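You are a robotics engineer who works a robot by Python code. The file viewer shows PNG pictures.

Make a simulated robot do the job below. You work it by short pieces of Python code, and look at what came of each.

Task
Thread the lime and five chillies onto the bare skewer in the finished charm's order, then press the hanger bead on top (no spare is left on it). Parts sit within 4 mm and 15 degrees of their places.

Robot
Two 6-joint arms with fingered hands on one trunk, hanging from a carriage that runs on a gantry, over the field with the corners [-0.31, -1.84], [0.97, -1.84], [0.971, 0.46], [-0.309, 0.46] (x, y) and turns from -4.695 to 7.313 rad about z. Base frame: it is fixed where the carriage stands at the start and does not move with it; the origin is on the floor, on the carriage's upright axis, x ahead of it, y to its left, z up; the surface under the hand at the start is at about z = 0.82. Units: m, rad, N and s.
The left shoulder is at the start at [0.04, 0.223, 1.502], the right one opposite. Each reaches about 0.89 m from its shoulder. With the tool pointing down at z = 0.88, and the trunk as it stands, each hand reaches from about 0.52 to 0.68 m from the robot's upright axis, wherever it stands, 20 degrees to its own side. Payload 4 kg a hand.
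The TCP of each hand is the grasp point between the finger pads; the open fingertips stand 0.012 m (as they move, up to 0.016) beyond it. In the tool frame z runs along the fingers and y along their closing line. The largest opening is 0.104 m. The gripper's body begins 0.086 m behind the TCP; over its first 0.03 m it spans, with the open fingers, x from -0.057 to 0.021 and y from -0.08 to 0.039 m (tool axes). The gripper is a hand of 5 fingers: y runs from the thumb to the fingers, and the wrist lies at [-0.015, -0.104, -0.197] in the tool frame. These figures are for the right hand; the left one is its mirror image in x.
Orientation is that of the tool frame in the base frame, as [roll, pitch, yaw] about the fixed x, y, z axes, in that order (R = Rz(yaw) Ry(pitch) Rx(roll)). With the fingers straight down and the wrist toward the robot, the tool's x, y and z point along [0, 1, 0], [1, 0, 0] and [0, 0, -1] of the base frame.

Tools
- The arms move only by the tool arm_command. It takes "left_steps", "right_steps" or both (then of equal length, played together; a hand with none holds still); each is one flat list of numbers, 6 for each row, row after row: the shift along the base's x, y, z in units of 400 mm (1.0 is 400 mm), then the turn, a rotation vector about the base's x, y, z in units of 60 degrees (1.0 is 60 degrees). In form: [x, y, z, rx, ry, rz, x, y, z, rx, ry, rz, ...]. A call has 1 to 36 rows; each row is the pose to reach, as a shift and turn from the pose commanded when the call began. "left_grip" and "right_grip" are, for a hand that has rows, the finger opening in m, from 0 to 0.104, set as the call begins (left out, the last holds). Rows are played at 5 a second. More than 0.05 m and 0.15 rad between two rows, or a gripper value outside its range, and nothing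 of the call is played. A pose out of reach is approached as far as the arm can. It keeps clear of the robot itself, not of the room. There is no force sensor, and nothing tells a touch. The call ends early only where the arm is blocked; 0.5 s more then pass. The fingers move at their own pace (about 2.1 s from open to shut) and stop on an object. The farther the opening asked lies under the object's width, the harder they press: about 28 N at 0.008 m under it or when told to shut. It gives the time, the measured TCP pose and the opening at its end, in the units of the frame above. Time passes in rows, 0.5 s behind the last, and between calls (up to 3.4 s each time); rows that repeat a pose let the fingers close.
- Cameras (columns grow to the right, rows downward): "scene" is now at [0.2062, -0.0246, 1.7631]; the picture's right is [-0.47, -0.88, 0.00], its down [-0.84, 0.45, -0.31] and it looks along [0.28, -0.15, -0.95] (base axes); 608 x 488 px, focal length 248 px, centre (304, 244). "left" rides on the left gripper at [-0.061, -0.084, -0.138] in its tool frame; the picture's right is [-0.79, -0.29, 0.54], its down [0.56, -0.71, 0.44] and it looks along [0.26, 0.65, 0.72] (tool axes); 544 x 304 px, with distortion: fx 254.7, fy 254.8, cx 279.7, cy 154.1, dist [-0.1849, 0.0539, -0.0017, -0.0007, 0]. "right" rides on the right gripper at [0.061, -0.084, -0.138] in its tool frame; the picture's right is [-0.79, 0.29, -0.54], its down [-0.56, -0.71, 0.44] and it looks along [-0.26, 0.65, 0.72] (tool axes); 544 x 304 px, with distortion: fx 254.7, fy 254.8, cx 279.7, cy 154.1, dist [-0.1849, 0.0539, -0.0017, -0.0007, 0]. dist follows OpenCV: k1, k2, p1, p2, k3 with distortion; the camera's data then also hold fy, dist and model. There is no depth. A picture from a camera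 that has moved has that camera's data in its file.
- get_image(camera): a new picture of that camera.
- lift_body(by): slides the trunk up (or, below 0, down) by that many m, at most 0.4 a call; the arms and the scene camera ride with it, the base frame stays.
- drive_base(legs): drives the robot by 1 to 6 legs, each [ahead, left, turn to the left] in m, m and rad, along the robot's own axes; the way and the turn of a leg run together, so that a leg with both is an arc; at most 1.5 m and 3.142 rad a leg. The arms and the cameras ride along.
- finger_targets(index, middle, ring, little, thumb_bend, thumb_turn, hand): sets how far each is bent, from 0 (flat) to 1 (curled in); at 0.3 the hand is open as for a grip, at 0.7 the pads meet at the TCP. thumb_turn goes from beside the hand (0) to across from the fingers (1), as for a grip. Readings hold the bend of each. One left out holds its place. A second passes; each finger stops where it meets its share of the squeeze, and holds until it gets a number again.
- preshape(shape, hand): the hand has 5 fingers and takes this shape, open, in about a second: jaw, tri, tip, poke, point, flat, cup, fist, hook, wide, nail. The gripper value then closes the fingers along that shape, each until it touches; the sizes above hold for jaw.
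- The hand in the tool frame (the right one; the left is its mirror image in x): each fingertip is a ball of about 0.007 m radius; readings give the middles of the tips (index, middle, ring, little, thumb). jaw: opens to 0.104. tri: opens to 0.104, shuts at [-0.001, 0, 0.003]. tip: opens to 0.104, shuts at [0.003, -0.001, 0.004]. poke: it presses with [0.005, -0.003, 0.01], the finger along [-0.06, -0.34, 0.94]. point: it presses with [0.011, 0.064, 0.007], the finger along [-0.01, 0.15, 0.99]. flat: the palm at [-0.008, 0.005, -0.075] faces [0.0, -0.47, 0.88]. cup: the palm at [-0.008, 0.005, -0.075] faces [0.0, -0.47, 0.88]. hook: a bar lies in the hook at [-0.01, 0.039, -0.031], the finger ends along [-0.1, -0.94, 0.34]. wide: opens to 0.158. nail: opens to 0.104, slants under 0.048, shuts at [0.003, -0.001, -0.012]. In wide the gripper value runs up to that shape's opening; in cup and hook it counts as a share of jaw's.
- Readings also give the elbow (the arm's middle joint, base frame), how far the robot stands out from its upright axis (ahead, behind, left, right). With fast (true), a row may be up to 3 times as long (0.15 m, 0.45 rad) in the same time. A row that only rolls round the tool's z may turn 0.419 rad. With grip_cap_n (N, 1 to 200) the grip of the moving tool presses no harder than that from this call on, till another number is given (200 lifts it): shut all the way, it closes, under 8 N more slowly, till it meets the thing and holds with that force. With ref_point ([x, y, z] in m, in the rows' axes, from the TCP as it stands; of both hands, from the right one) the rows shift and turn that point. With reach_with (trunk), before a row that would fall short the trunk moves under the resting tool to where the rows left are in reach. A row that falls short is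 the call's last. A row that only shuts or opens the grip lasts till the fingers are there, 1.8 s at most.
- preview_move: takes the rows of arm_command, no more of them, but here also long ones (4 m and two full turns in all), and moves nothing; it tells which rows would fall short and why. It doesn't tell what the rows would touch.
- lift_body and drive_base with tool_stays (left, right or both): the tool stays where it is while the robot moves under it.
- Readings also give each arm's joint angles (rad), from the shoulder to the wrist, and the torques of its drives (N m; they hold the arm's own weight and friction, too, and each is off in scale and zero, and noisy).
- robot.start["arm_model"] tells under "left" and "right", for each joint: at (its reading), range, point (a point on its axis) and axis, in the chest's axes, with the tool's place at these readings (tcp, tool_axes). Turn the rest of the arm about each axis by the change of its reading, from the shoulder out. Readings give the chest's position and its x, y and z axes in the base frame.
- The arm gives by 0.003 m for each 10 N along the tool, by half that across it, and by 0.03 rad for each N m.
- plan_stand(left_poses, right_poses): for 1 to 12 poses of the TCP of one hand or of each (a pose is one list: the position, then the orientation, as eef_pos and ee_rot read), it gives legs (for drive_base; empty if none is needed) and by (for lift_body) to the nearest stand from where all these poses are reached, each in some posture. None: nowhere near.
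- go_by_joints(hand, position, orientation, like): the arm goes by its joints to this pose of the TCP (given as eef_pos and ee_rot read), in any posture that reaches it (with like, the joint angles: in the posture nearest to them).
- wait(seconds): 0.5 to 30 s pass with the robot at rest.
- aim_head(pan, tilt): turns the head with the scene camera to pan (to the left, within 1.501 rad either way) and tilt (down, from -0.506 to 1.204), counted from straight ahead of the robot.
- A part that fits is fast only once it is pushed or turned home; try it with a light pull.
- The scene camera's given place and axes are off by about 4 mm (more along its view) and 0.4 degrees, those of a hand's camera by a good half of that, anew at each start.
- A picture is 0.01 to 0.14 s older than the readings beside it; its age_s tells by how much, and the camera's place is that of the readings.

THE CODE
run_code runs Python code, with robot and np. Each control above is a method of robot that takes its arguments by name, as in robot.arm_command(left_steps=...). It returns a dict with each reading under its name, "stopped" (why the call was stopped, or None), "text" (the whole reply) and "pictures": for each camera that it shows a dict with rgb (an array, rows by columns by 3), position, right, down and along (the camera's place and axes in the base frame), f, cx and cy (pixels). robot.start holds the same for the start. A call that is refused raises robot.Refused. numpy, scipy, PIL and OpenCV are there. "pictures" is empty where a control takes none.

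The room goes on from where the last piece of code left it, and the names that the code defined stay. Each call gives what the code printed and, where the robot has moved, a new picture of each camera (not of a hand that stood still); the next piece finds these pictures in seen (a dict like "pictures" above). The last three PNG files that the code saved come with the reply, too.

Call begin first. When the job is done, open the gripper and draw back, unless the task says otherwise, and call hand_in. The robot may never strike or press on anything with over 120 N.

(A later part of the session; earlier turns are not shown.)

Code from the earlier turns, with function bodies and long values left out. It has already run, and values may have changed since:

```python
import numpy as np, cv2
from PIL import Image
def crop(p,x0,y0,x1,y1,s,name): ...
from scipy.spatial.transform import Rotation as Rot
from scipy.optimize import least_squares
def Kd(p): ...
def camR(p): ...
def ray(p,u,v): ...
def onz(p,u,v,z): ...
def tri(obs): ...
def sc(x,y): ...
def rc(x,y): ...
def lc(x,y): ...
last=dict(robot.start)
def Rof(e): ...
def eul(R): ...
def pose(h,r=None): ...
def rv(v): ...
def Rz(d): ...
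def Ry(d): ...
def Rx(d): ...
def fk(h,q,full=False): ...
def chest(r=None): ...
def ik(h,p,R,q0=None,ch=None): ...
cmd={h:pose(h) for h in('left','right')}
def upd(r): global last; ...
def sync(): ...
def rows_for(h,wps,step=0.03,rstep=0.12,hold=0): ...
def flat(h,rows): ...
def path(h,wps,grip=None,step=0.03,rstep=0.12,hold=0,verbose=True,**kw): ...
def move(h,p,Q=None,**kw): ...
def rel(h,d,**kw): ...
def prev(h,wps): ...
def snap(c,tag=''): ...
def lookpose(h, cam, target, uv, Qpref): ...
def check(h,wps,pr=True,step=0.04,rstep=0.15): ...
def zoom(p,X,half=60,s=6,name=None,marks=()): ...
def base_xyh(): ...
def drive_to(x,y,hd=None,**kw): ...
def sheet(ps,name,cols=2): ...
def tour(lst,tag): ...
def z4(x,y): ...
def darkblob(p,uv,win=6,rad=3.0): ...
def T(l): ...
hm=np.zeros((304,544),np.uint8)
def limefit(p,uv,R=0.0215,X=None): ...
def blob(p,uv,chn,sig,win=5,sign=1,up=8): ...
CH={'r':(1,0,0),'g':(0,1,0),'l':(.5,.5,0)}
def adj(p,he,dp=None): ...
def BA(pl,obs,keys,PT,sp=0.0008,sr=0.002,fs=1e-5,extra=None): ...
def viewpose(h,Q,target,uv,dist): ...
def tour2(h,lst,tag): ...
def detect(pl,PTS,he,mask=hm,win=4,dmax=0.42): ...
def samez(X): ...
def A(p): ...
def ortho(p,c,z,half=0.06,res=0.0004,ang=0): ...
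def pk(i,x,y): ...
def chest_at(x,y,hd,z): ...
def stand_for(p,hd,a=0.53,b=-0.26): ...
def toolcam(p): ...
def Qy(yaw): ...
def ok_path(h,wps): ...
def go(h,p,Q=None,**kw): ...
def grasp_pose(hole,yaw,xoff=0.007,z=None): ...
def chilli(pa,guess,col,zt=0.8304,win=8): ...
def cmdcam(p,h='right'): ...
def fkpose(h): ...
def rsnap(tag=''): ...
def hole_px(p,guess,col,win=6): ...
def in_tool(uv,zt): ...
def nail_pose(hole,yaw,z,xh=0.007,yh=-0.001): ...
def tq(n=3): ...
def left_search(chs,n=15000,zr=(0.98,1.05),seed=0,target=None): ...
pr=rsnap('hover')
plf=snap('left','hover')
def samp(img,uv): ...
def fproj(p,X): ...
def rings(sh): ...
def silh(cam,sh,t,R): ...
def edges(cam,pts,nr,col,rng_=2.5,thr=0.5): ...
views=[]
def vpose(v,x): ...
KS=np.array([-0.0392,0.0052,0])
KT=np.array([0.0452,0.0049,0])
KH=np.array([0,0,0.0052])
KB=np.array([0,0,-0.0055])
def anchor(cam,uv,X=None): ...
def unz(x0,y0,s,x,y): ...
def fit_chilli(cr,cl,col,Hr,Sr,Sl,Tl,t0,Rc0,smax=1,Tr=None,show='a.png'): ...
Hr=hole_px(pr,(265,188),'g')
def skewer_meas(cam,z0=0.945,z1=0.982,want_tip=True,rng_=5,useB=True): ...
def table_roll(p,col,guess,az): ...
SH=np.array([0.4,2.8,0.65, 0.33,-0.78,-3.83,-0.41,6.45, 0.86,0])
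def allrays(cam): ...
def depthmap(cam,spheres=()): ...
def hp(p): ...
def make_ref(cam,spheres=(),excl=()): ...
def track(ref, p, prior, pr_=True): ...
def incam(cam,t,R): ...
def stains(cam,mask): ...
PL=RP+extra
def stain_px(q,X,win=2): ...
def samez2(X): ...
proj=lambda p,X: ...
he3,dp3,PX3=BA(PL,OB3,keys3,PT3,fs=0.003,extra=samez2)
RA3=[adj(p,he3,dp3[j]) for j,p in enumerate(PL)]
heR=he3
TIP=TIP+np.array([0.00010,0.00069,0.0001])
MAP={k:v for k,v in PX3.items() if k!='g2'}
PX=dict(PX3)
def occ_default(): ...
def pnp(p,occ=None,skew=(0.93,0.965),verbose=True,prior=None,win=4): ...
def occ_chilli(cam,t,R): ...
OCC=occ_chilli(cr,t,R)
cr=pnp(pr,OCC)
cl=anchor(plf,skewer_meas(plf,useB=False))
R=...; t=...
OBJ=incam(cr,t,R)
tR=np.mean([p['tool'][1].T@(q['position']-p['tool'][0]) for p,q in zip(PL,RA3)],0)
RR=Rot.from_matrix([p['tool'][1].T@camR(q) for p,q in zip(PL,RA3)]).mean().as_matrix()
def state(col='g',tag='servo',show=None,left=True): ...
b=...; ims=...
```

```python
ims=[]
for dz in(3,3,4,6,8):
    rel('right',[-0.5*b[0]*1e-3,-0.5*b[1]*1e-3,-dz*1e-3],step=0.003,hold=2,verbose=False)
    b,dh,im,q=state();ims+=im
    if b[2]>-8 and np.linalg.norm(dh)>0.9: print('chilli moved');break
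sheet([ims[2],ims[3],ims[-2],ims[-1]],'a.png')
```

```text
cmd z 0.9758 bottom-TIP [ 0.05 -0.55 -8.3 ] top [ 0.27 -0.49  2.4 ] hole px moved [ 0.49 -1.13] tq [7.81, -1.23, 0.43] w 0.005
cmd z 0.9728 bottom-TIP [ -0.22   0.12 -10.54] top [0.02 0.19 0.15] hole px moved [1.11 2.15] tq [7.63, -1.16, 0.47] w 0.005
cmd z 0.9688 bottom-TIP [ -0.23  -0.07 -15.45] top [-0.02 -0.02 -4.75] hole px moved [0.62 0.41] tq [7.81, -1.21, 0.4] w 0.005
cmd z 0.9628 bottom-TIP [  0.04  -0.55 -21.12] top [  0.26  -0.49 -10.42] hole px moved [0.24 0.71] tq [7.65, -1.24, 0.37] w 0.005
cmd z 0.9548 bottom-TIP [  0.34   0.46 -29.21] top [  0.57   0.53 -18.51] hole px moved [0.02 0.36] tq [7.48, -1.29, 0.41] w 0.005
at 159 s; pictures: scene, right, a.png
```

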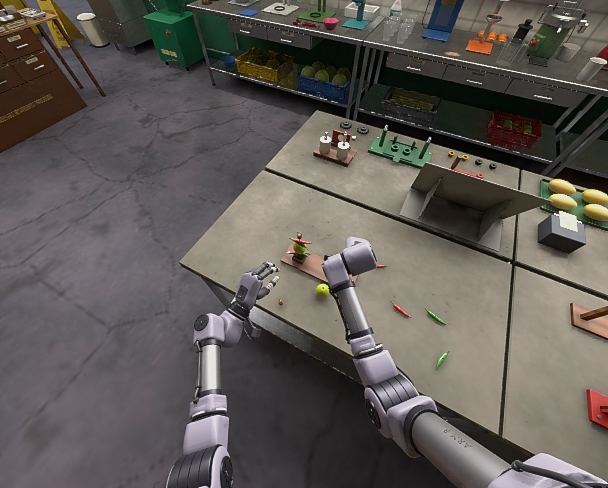

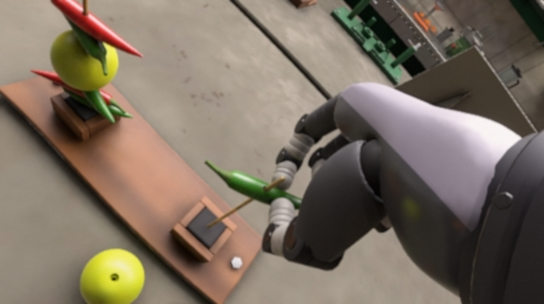

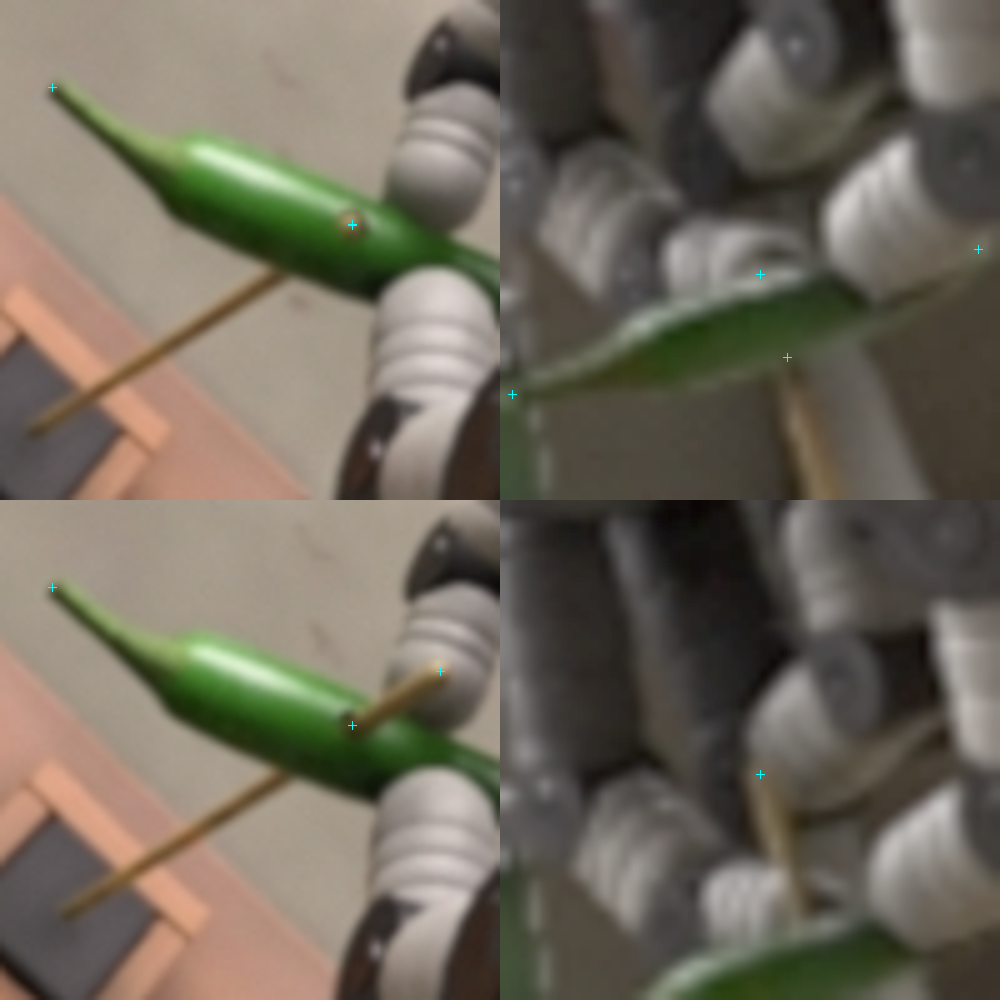

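```python
rel('right',[-0.5*b[0]*1e-3,-0.5*b[1]*1e-3,-0.012],step=0.004,hold=2,verbose=False)
b,dh,im,q=state()
move('right',*cmd['right'],grip=0.02,hold=6)
p=rsnap('rel');l=snap('left','rel')
sheet([zoom(p,(235,200),70,4),zoom(l,(455,200),70,4)],'a.png')
```

```text
cmd z 0.9428 bottom-TIP [  0.03   0.2  -40.95] top [  0.27   0.27 -30.25] hole px moved [0.36 0.59] tq [7.82, -1.27, 0.49] w 0.005
right at [ 0.5971 -0.1798  0.942 ] err mm [-0.8  0.  -0.8] rot err deg [ 0.1  -0.03  0.04] w 0.0194
at 163 s; pictures: scene, right, a.png
```

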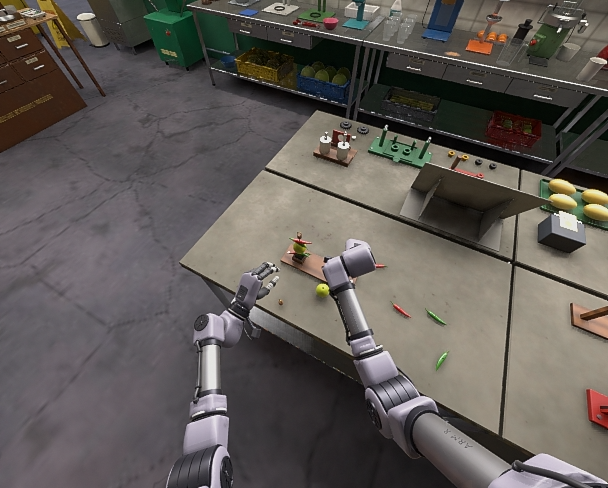

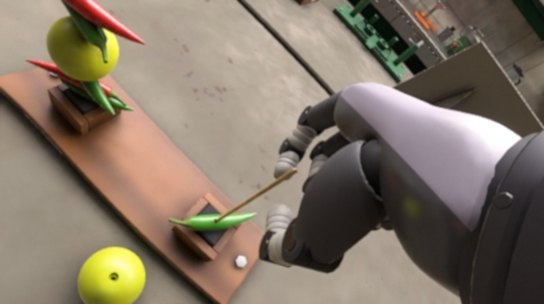

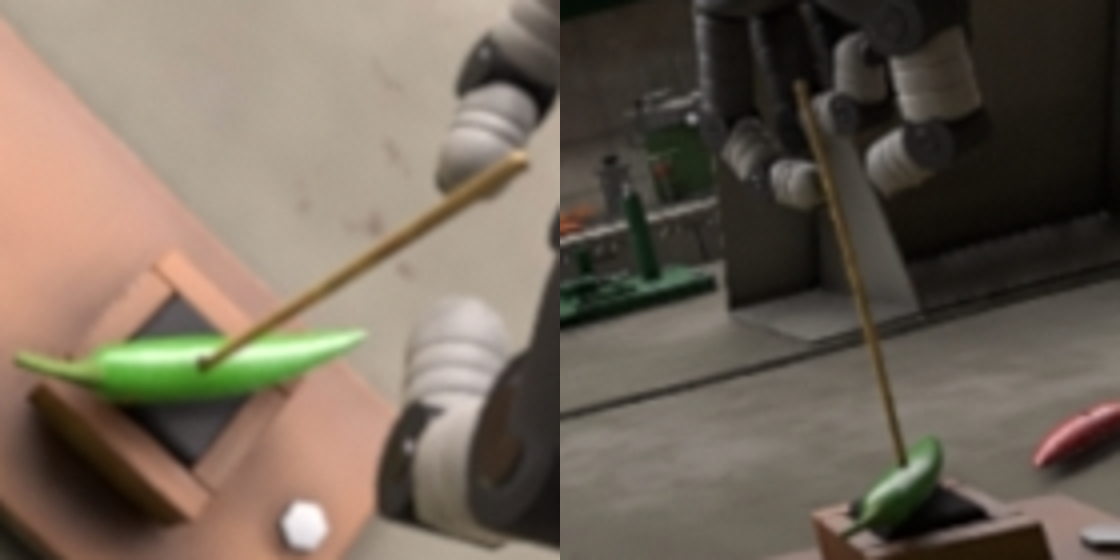

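```python
rel('right',[0,0,0.065],step=0.012,hold=1)
def pnp_free(p,**kw): return pnp(p,occ_default(),skew=kw.pop('skew',None),**kw)
p=rsnap('after1');q=pnp_free(p)
for z0,z1 in((0.955,0.98),(0.91,0.94)): print(skewer_meas(q,z0,z1,False,rng_=3,useB=False)[0])
def yaw_view(q,z,name='a.png',c=None,azs=()):
    c=TIP if c is None else c
    o=cv2.resize(ortho(q,c,z,0.06,0.0004),(720,720),interpolation=cv2.INTER_CUBIC);k=720/0.12
    for a in range(0,360,10):
        d=np.array([np.cos(np.radians(a)),-np.sin(np.radians(a))]);cv2.line(o,tuple((359.5+d*0.049*k).round().astype(int)),tuple((359.5+d*0.052*k).round().astype(int)),(0,255,255),1)
        if a%30==0: cv2.putText(o,str(a),tuple((345+d*0.056*k+[0,20]).astype(int)),0,0.45,(0,0,0))
    cv2.drawMarker(o,(360,360),(0,255,255),0,9)
    for a in azs:
        d=np.array([np.cos(np.radians(a)),-np.sin(np.radians(a))]);cv2.circle(o,tuple((359.5+d*0.046*k).round().astype(int)),5,(255,0,255),1)
    if name: Image.fromarray(o).save(name)
    return o
yaw_view(q,0.8615,azs=[207]);
```

```text
right at [ 0.5987 -0.1804  1.0085] err mm [ 0.8 -0.6  0.7] rot err deg [ 0.05 -0.05  0.04] w 0.0193
pnp [ 0.2 -0.7 -1.5  0.6  0.6 -0.8] ['limehole', 'screw', 'lime', 's03', 's07', 's08', 's10', 's11', 's12', 's13', 's14'] res rms 0.94 max 3.9 skewer res 1.1
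-0.15762753179894257
code48:12: RuntimeWarning: invalid value encountered in scalar divide
  w=(pm-bg)*(abs(ts-o)<hw+2.2);w=np.clip(w-0.2*w.max(),0,None);o=(w*ts).sum()/w.sum()
Traceback (most recent call last):
  File "code60", line 5, in <module>
    for z0,z1 in((0.955,0.98),(0.91,0.94)): print(skewer_meas(q,z0,z1,False,rng_=3,useB=False)[0])
                                                  ~~~~~~~~~~~^^^^^^^^^^^^^^^^^^^^^^^^^^^^^^^^^
  File "code48", line 11, in skewer_meas
    side=(abs(ts-o)>hw+2.2)&(abs(ts-o)<hw+4);bg=np.polyval(np.polyfit(ts[side],pm[side],1),ts)
                                                           ~~~~~~~~~~^^^^^^^^^^^^^^^^^^^^^
TypeError: expected non-empty vector for x
at 164 s; pictures: scene, right
```

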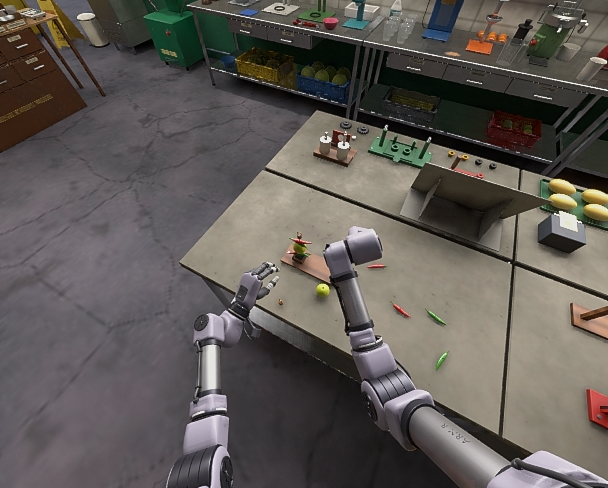

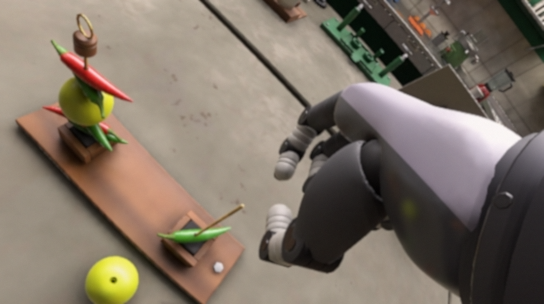

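```python
def yaw_view(q,z,name='a.png',c=None,azs=()):
    c=TIP if c is None else c
    o=cv2.resize(ortho(q,c,z,0.06,0.0004),(720,720),interpolation=cv2.INTER_CUBIC);k=720/0.12
    for a in range(0,360,10):
        d=np.array([np.cos(np.radians(a)),-np.sin(np.radians(a))]);cv2.line(o,tuple((359.5+d*0.049*k).round().astype(int)),tuple((359.5+d*0.052*k).round().astype(int)),(0,255,255),1)
        if a%30==0: cv2.putText(o,str(a),tuple((345+d*0.056*k+[0,20]).astype(int)),0,0.45,(0,0,0))
    cv2.drawMarker(o,(360,360),(0,255,255),0,9)
    for a in azs:
        d=np.array([np.cos(np.radians(a)),-np.sin(np.radians(a))]);cv2.circle(o,tuple((359.5+d*0.046*k).round().astype(int)),5,(255,0,255),1)
    if name: Image.fromarray(o).save(name)
    return o
PAT=np.array([0.7817,-0.1712,0.9])
sheet([yaw_view(q,0.8615,None,azs=[207]),yaw_view(q,0.8615,None,c=PAT,azs=[207])],'a.png')
```

```text
at 164 s; pictures: a.png
```

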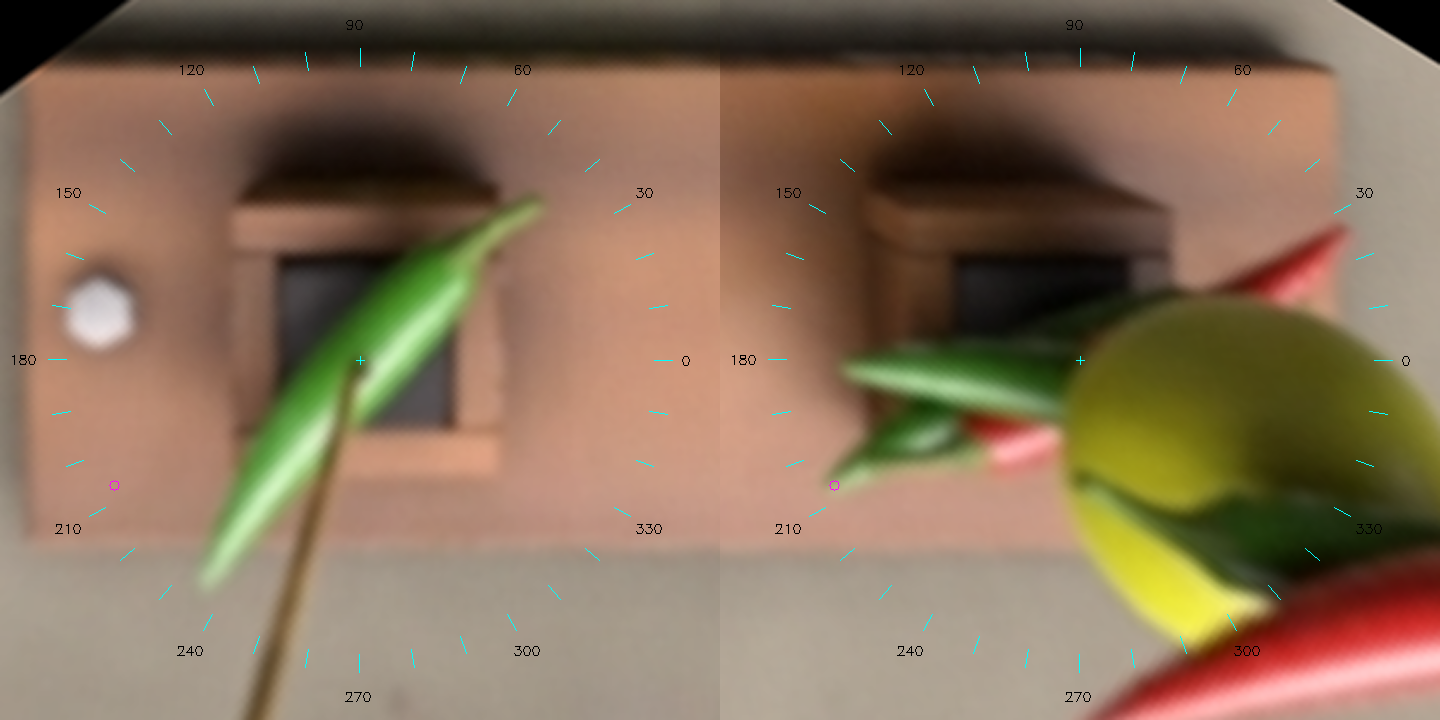

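```python
PM=np.array([0.0045,0,-0.0125])
def swing_pose(az,z,rad=0.028,lean=12):
    # pinch at azimuth az from the skewer, tool x toward the skewer
    Q=Qy(az-270)@Ry(lean);c=np.r_[TIP[:2]+rad*np.array([np.cos(np.radians(az)),np.sin(np.radians(az))]),z]
    return c-Q@PM,Q
go('right',*swing_pose(233,1.02))
go('right',*swing_pose(233,0.885),step=0.015,hold=1)
p=rsnap('sw');q=pnp_free(p)
t_=q['position']-camR(q)@RR.T@tR;print('tcp by camera - cmd',t_-cmd['right'][0])
l=snap('left','sw')
sheet([zoom(q,(255,180),70,4,None,[swing_pose(233,0.8615)[0]+swing_pose(233,0.8615)[1]@PM]),zoom(l,(470,200),70,4)],'a.png')
```

```text
right at [ 0.5924 -0.1967  1.0069] err mm [-0.5 -1.4  0.1] rot err deg [-0.04 -0.29 -0.17] w 0.0193
right at [ 0.592 -0.196  0.872] err mm [-0.9 -0.7  0.2] rot err deg [-0.04 -0.29 -0.17] w 0.0193
pnp [-0.2  0.3 -0.3 -0.5  1.6  0.2] ['limehole', 'screw', 'lime', 's08', 's10', 's13'] res rms 1.95 max 4.5 skewer res 1.8
tcp by camera - cmd [ 0.0001 -0.0006  0.0002]
at 168 s; pictures: scene, right, a.png
```

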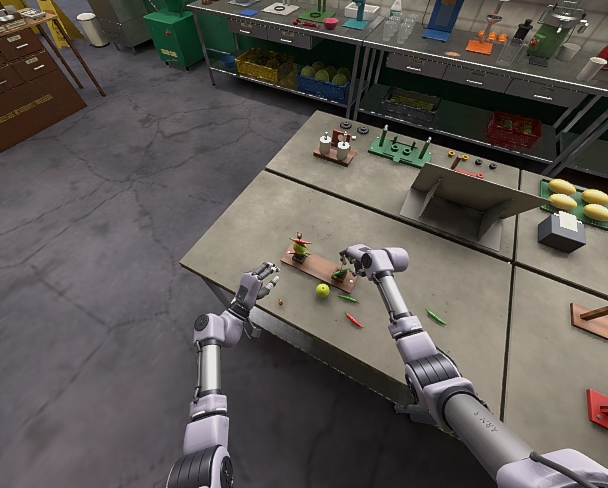

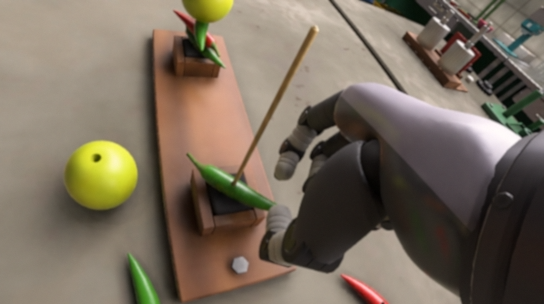

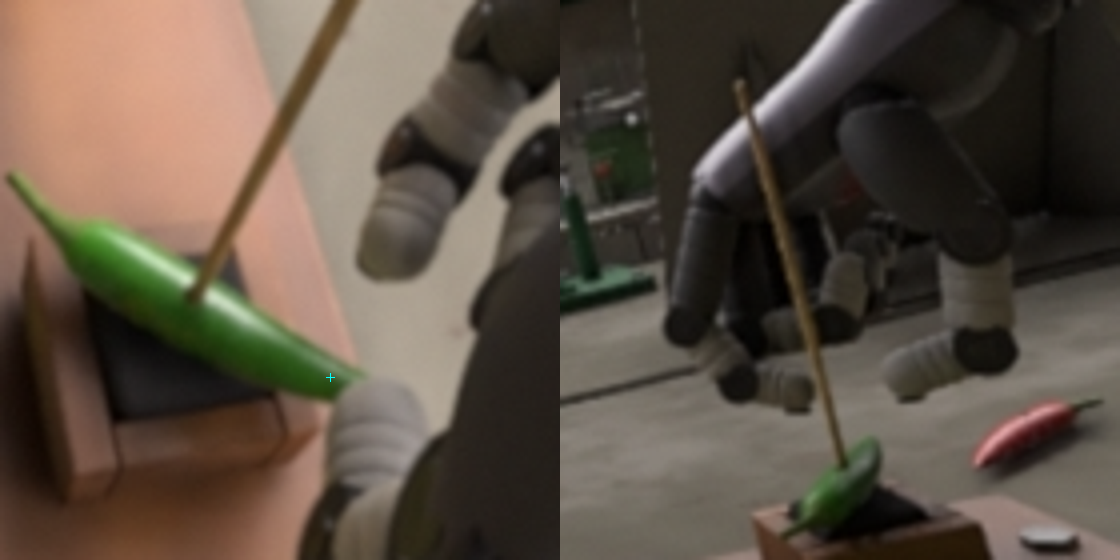

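```python
go('right',*swing_pose(233,0.8645),step=0.006,hold=1)
wp=[swing_pose(a,0.8645) for a in np.linspace(229,198,9)];assert ok_path('right',wp)
path('right',wp,hold=2);print(last['right_joint torques'])
p=rsnap('sw');q=pnp_free(p);yaw_view(q,0.8615,azs=[207]);
```

```text
right at [ 0.5935 -0.1959  0.8512] err mm [ 0.6 -0.6 -0.1] rot err deg [-0.1  -0.18 -0.16] w 0.0193
right at [ 0.5824 -0.1808  0.8506] err mm [-0.1 -0.1 -0.7] rot err deg [ 0.17 -0.04  0.14] w 0.0193
[11.91, 1.82, -0.78, 7.97, -1.03, 0.52, -0.01]
pnp [ 1.   0.8 -0.4  1.9 -0.5  0.1] ['lime', 's03', 's07', 's08', 's10', 's11', 's12', 's13'] res rms 0.51 max 1.4 skewer res 0.3
at 172 s; pictures: scene, right, a.png
```

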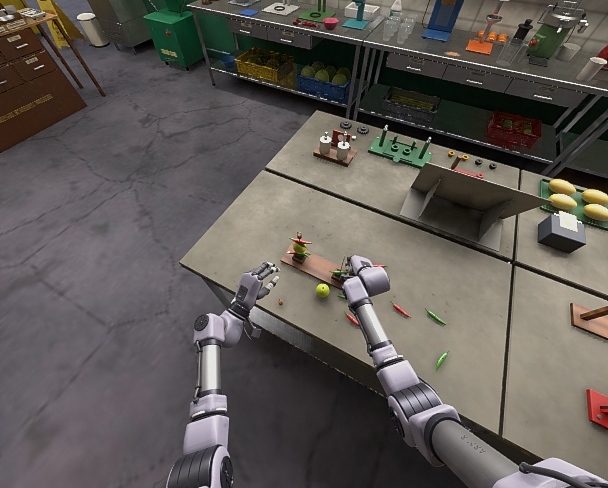

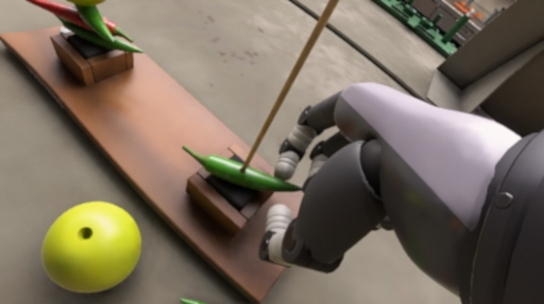

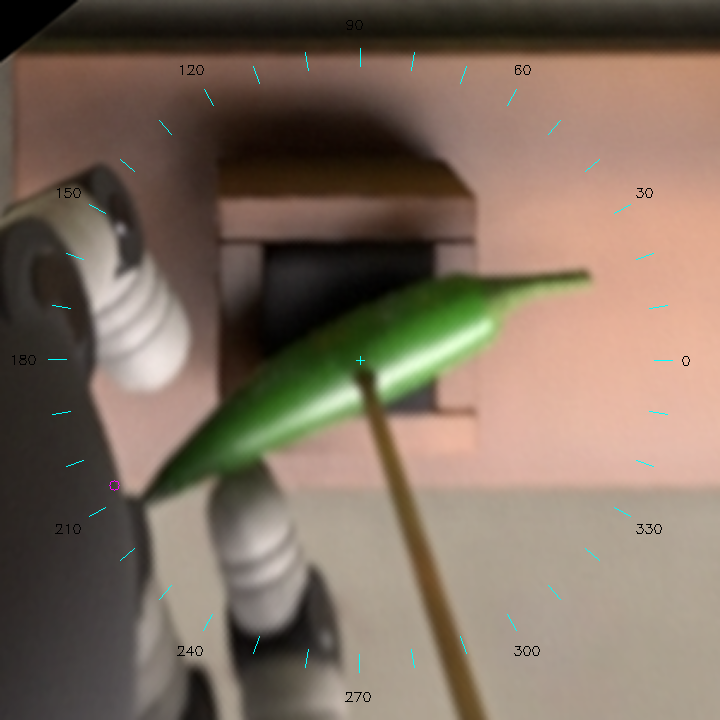

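```python
path('right',[swing_pose(a,0.8645) for a in (195,192)],hold=2)
path('right',[swing_pose(a,0.8645) for a in (197,203)],hold=1)
go('right',*swing_pose(203,0.89,0.03),step=0.008)
go('right',*swing_pose(203,1.05,0.035))
p=rsnap('sw');q=pnp_free(p);yaw_view(q,0.8615,azs=[207]);
```

```text
right at [ 0.5817 -0.1775  0.8513] err mm [ 0.1  0.1 -0. ] rot err deg [ 0.06 -0.14 -0.02] w 0.0193
right at [ 0.5831 -0.1825  0.8518] err mm [-0.3  0.6  0.5] rot err deg [-0.17  0.33  0.03] w 0.0193
right at [ 0.5811 -0.1834  0.8766] err mm [-0.4  0.5 -0.2] rot err deg [-0.17  0.33  0.03] w 0.0193
right at [ 0.5759 -0.1854  1.0365] err mm [-1.   0.4 -0.3] rot err deg [-0.17  0.33  0.03] w 0.0193
pnp [ 0.1  0.6 -0.4  2.   0.2 -1.6] ['limehole', 'screw', 's03', 's07', 's08', 's10', 's11', 's12', 's13', 's14'] res rms 0.28 max 0.6 skewer res 0.1
at 177 s; pictures: scene, right, a.png
```

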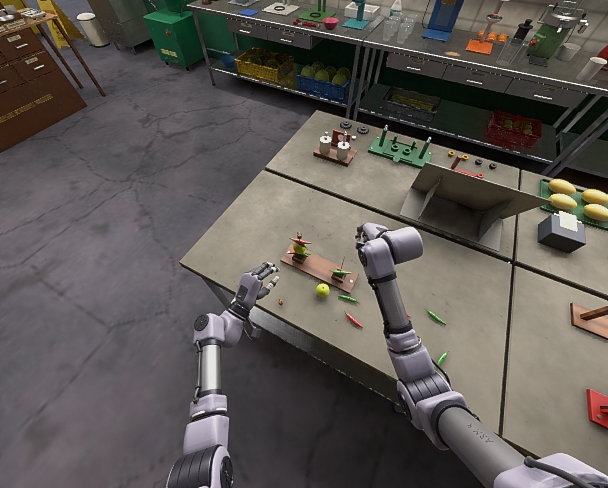

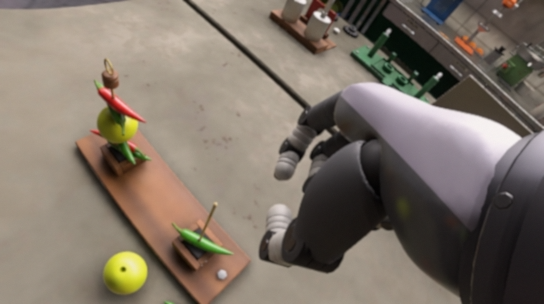

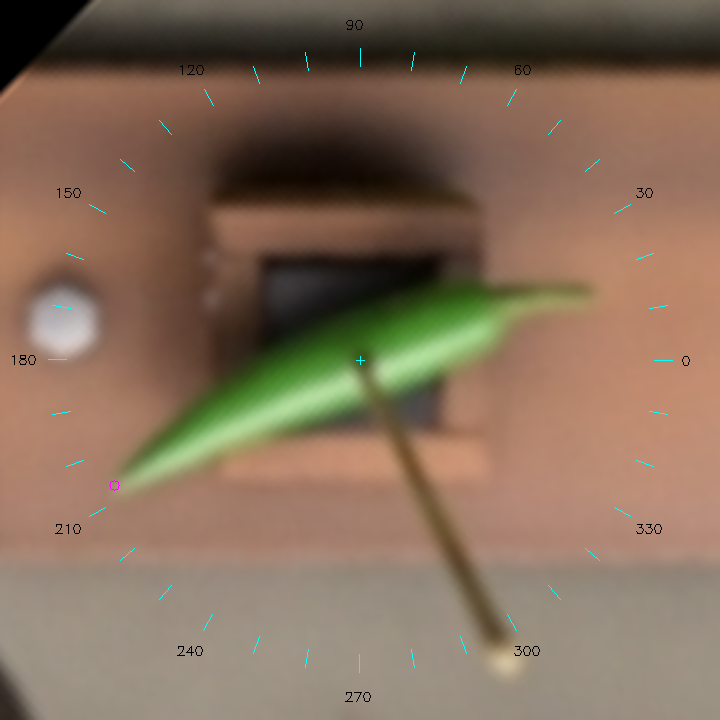

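```python
def hover(k,yaw,xh,z=0.86):
    MAP.pop(k,None)
    p_,Q_=nail_pose(PX[k],yaw,z,xh=xh,yh=-0.0015)
    up=np.r_[p_[:2],max(cmd['right'][0][2],1.03)]
    go('right',up,Q_,grip=0.024);go('right',p_,Q_,hold=3)
    return look_chilli(k)
def look_chilli(k,win=8):
    p=rsnap(k);cam=adj(p,heR);uv=blob(cam,fproj(cam,PX[k]),CH[k[0]],1.7,win)[0];X=onz(cam,*uv,0.8303)
    print(k,'at',X,'moved mm',((X-PX[k])*1e3).round(1),'in tool',in_tool(uv,cmd['right'][0][2]-0.8303))
    return p,cam,uv,X
def overlay(cam,uv,az,name='a.png'):
    t0=onz(cam,*uv,0.8303)-KH;R_=Rz(az)
    zoom(cam,uv,70,6,name,list(silh(cam,SH,t0,R_)[0])+[t0+R_@KS,t0+R_@KT])
yaw=31-90-7
p,cam,uv,X=hover('r1',yaw,0.0125);overlay(cam,uv,31)
```

```text
right at [ 0.4805 -0.2915  1.0372] err mm [-1.  -0.1  0.4] rot err deg [ 0.12 -0.2  -0.16] w 0.0218
right at [ 0.4817 -0.2922  0.8583] err mm [ 0.2 -0.8 -1.7] rot err deg [ 0.08 -0.09 -0.16] w 0.0218
r1 at [ 0.4919 -0.2863  0.8303] moved mm [-0.4 -1.3 -0. ] in tool [ 0.0123 -0.0019  0.0297]
a.png x0,y0,s 171 134 6
at 180 s; pictures: scene, right, a.png
```

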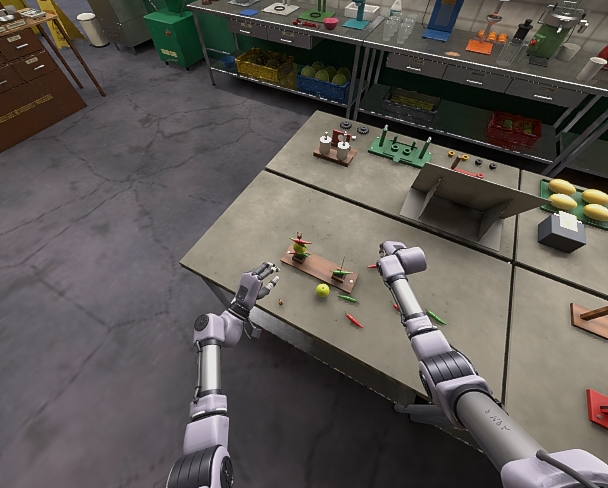

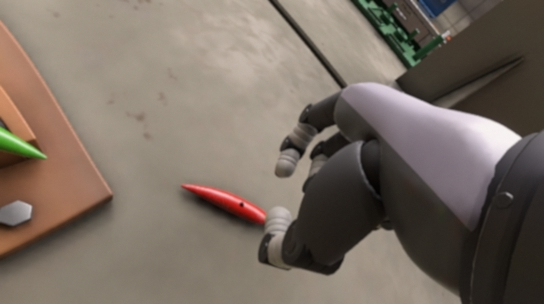

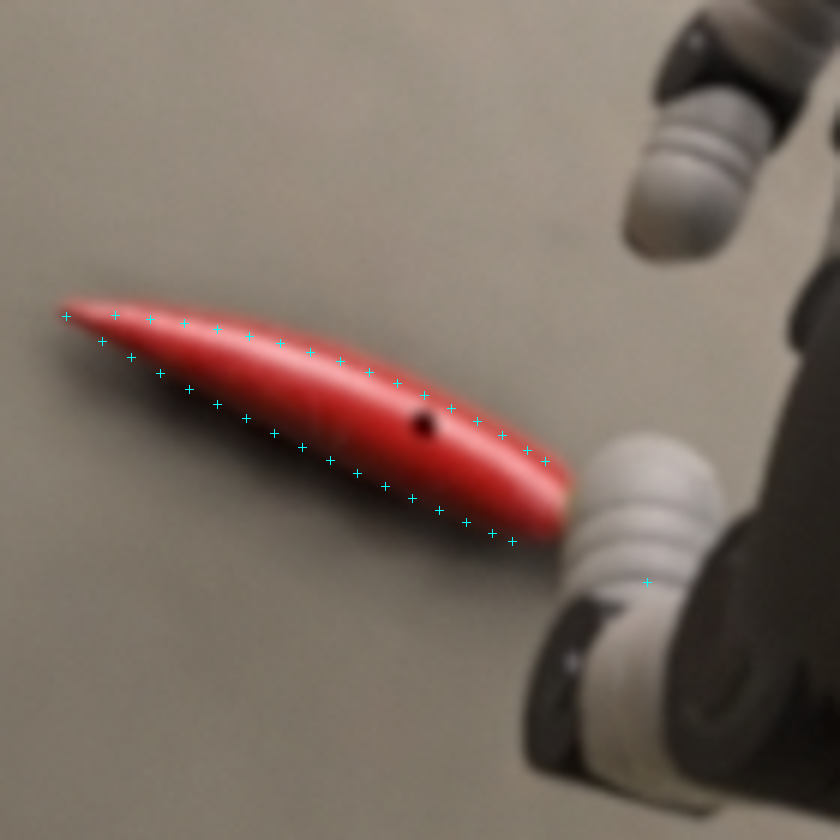

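```python
SH=np.array([0.4,3.2,0.1, 0.33,-0.78,-3.83,-0.41,6.6, 0.82,0]);KH=np.array([0,0,0.0045]);KB=np.array([0,0,-0.0053])
def grasp(k,xh,yh=-0.0015):
    p_,Q_=cmd['right'];move('right',np.r_[p_[:2],0.830],Q_,step=0.01,hold=2,verbose=False)
    p,cam,uv,X=look_chilli(k,5);h=in_tool(uv,p['fk'][0][2]*0.5+0.5*0.830-0.8303)
    assert np.hypot(h[0]-xh,h[1]-yh)<0.005
    p_=cmd['right'][0]+Q_[:,0]*(h[0]-xh)+Q_[:,1]*(h[1]-yh)
    move('right',np.r_[p_[:2],0.819],Q_,step=0.005,hold=1,verbose=False);T0=np.array(last['right_joint torques'])
    move('right',np.r_[p_[:2],0.8142],Q_,step=0.002,hold=2,verbose=False);print('dtq',np.array(last['right_joint torques'])-T0)
    a=rsnap('pre');u0=hole_px(a,fproj(cmdcam(a),X),k[0]);print('pre',u0,a['fk'][0][2],a['tool'][0][2])
    move('right',*cmd['right'],grip=0.0,grip_cap_n=5,hold=8,verbose=False)
    b=rsnap('grip');u1=hole_px(b,u0,k[0]);print('grip',u1,last['right_width'],b['ft'][[0,4]].ravel())
    rel('right',[0,0,0.024],step=0.006,hold=2,verbose=False)
    c=rsnap('lift');u2=hole_px(c,u1,k[0]);print('lift',u2,last['right_width'],c['ft'][[0,4]].ravel())
    sheet([zoom(x_,(250,185),55,4) for x_ in(a,b,c)],'a.png',3);return u2
Hr=grasp('r1',0.0125)
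```

```text
r1 at [ 0.4924 -0.2866  0.8303] moved mm [ 0.1 -1.6 -0. ] in tool [ 0.0119 -0.0028 -0.0003]
dtq [-1.32  0.09 -0.02 -0.22  0.19 -0.35  0.  ]
pre [271.8392 180.7241] 0.8150145365689386 0.8161
grip [270.6815 184.9498] 0.0097 [ 0.0063  0.009  -0.0121  0.0003 -0.0146 -0.0143]
lift [268.1216 187.463 ] 0.0092 [ 0.007   0.0093 -0.013   0.0012 -0.0137 -0.0139]
at 187 s; pictures: scene, right, a.png
```

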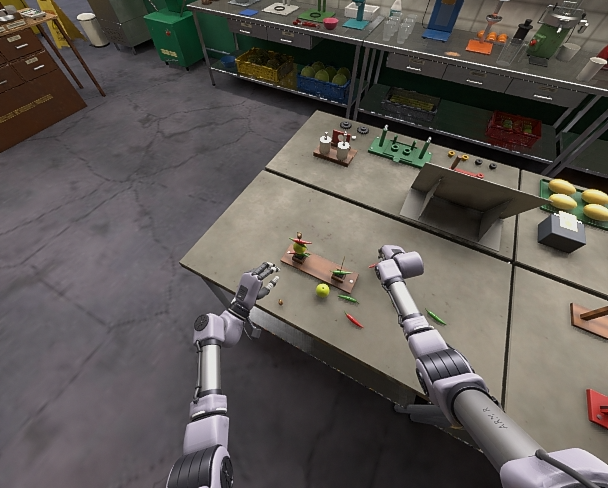

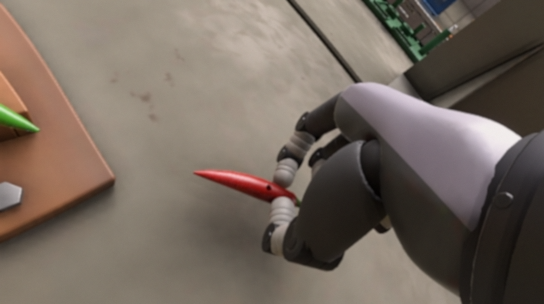

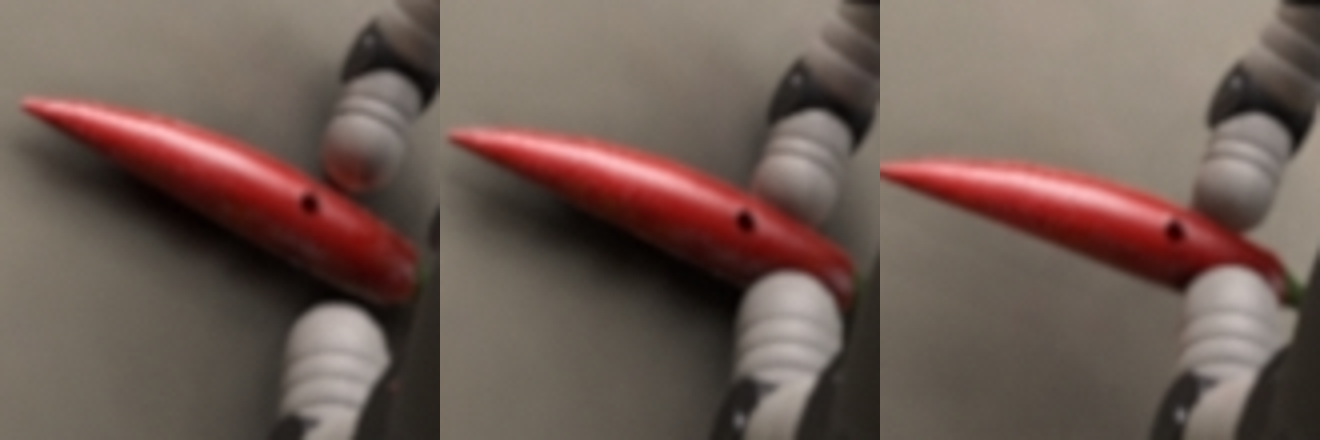

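```python
def to_skewer(col,yaw):
    global Hr,pr,plf
    go('right',np.r_[cmd['right'][0][:2],1.04],None)
    Hr=hole_px(rsnap(),Hr,col);ht=in_tool(Hr,-0.0128)
    Q=Qy(yaw);pt=TIP-Q@ht;pt[2]=1.04
    go('right',pt,Q);pt[2]=1.006;go('right',pt,Q,step=0.012,hold=3)
    return views(col)
def views(col):
    global Hr,pr,plf
    pr=rsnap('hover');plf=snap('left','hover');Hr=hole_px(pr,Hr,col);print('Hr',Hr)
    zoom(pr,(250,190),65,8,'a.png');a=zoom(plf,(440,137),40,12);Image.fromarray((255*(a/255.)**0.7).astype(np.uint8)).save('b.png');print('b 400 97 12')
to_skewer('r',-70)
```

```text
right at [ 0.4794 -0.2905  1.0397] err mm [-1.   0.2 -0.3] rot err deg [ 0.08 -0.09 -0.16] w 0.0071
right at [ 0.6009 -0.1806  1.04  ] err mm [0.4 0.2 0. ] rot err deg [-0.07 -0.08 -0.18] w 0.007
right at [ 0.5995 -0.1808  1.0049] err mm [-1.  -0.  -1.1] rot err deg [-0.03 -0.19 -0.18] w 0.007
Hr [267.2293 189.3208]
a.png x0,y0,s 185 125 8
b 400 97 12
at 193 s; pictures: scene, right, a.png, b.png
```

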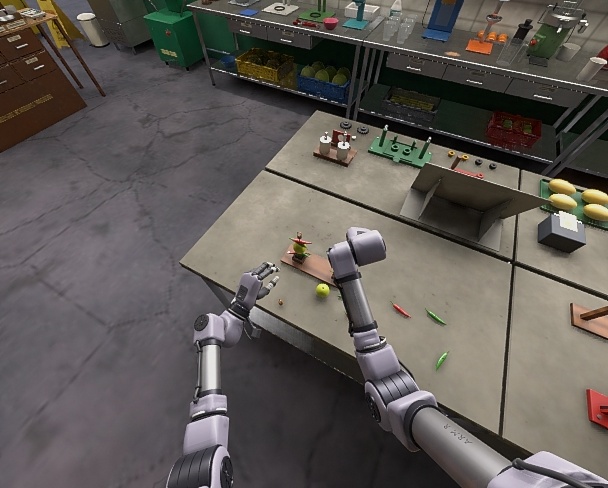

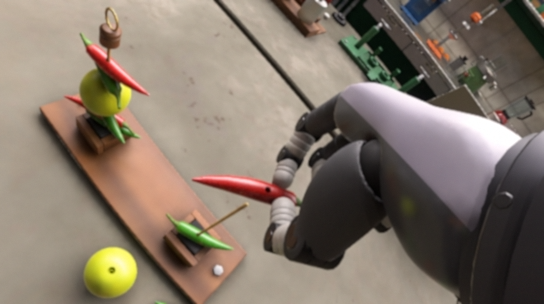

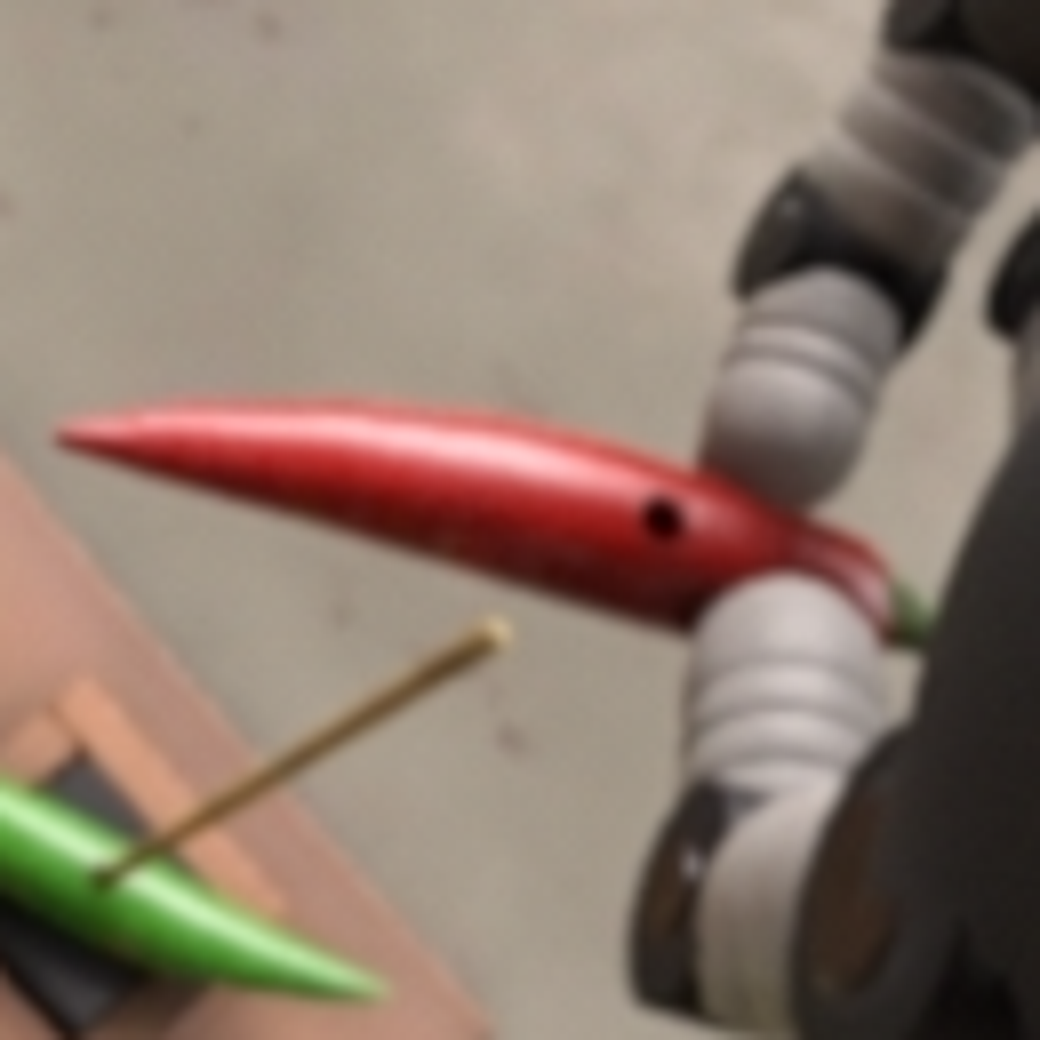

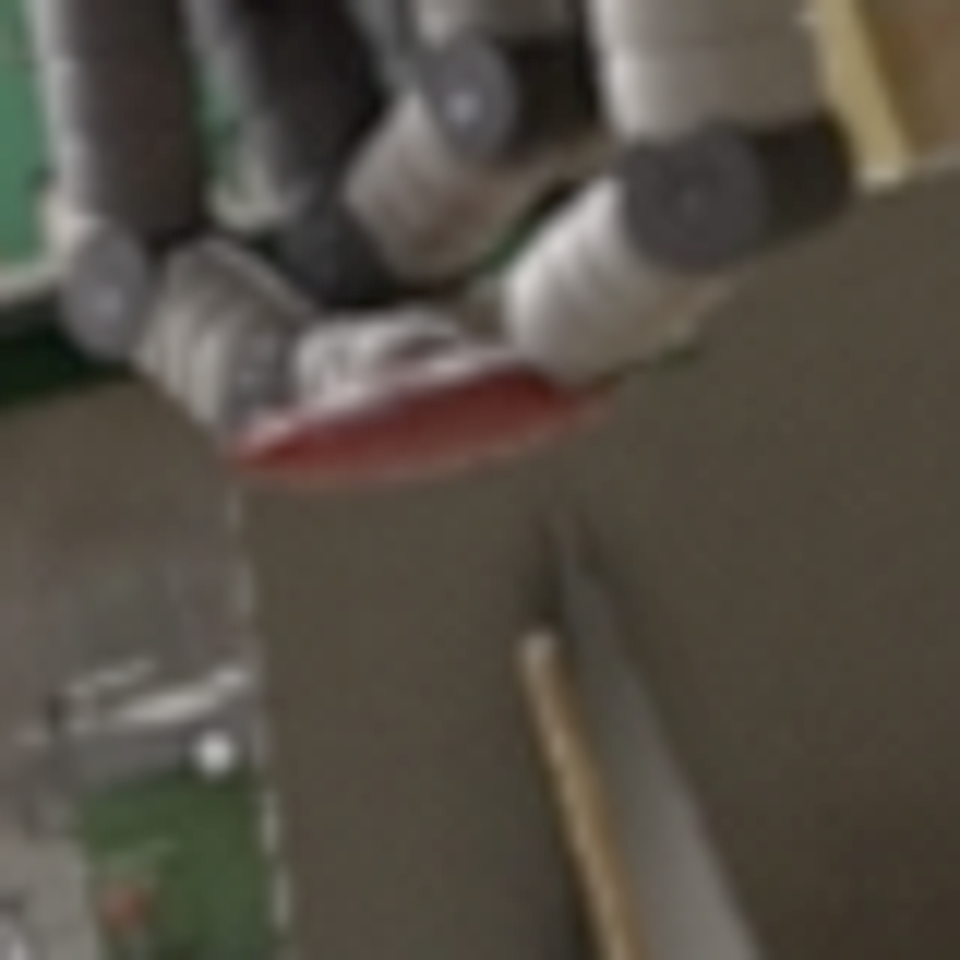

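```python
def setup(col,az,Sr=None,Tr=None,Sl=None,Tl=None):
    global cr,cl,OCC,OBJ,t,R
    t=TIP+[0,0,0.026];R=Rz(az)
    OCC=occ_chilli(adj(pr,heR),t,R)
    cr=pnp(pr,OCC,skew=(0.945,0.975));ul=skewer_meas(plf,useB=False);print('left tip',ul);cl=anchor(plf,ul)
    ra=lambda xy: None if xy is None else unz(185,125,8,*xy)
    lb=lambda xy: None if xy is None else unz(400,97,12,*xy)
    t,R=fit_chilli(cr,cl,col,Hr,ra(Sr),lb(Sl),lb(Tl),t,R,smax=1 if Sr else 1,Tr=ra(Tr))
    OBJ=incam(cr,t,R);OCC=occ_chilli(cr,t,R);print('in tool',tR+RR@OBJ[0])
    return (t+R@KB-TIP)*1e3
b=setup('r',35,Tr=(62,436),Sl=(692,341),Tl=(232,452))
upd(robot.wait(seconds=3));print(hole_px(rsnap(),Hr,'r')-Hr)
```

```text
pnp [ 1.2  1.  -0.4  1.4  0.9 -1.8] ['limehole', 'screw', 'lime', 's03', 's07', 's08', 's10', 's11', 's12', 's13'] res rms 1.44 max 4.4 skewer res -1.0
left tip [444.7501 152.8056]
res [ 0.4 -0.1 -1.7 -2.3  0.   0.7  0.7  0.3 -0.4  0.4  1.7  0.9  0.3 -0.5 -0.2 -0.3 -0.9 -0.7 -0.8 -0.2 -0.   0.2  0.5  0.7  0.8  0.8  0.3 -0.4 -0.9
 -1.5]
sd mm/centirad [0.12 0.28 0.41 3.24 0.93 0.63 0.13] bias 0.26
centre-TIP mm [ 0.66  1.83 29.32] bottom-TIP [ 0.9   1.16 24.07] roll,pitch,yaw [-7.4  2.3 36.6]
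in tool [ 0.0135 -0.0058 -0.0098]
[-0.1938 -1.7893]
at 196 s; pictures: scene, a.png
```

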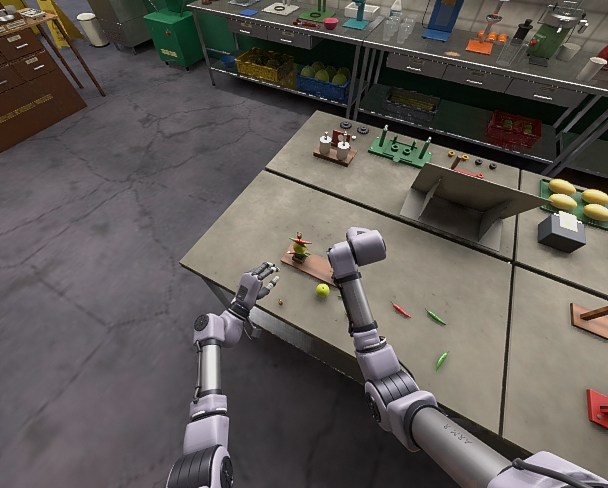

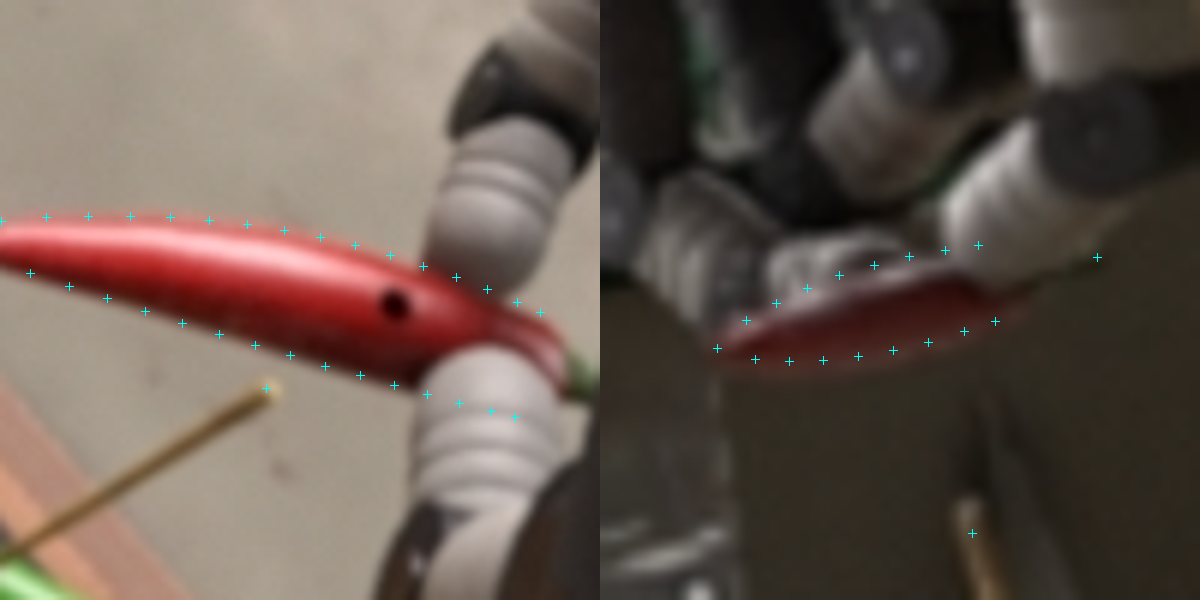

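```python
ims=[]
for i in range(6):
    upd(robot.wait(seconds=0.7));p=rsnap();print(last['t'],hole_px(p,Hr,'r'),p['ft'][[0,4]].ravel(),p['w']);ims.append(zoom(p,(250,190),55,4))
sheet([zoom(pr,(250,190),55,4)]+ims[:5],'a.png',3)
```

```text
196.3 [267.0129 187.5228] [ 0.0072  0.0093 -0.0119  0.0011 -0.012  -0.0121] 0.0071
197.0 [267.0357 187.5132] [ 0.0072  0.0093 -0.0119  0.0011 -0.012  -0.0121] 0.0071
197.7 [267.0232 187.5438] [ 0.0072  0.0093 -0.0119  0.0011 -0.012  -0.0121] 0.0071
198.4 [267.03  187.553] [ 0.0072  0.0093 -0.0119  0.0011 -0.012  -0.0121] 0.0071
199.1 [266.9951 187.5315] [ 0.0072  0.0093 -0.0119  0.0011 -0.012  -0.0121] 0.0071
199.8 [267.0533 188.6287] [ 0.0071  0.0081 -0.0118 -0.0005 -0.0123 -0.013 ] 0.007
at 200 s; pictures: scene, a.png
```

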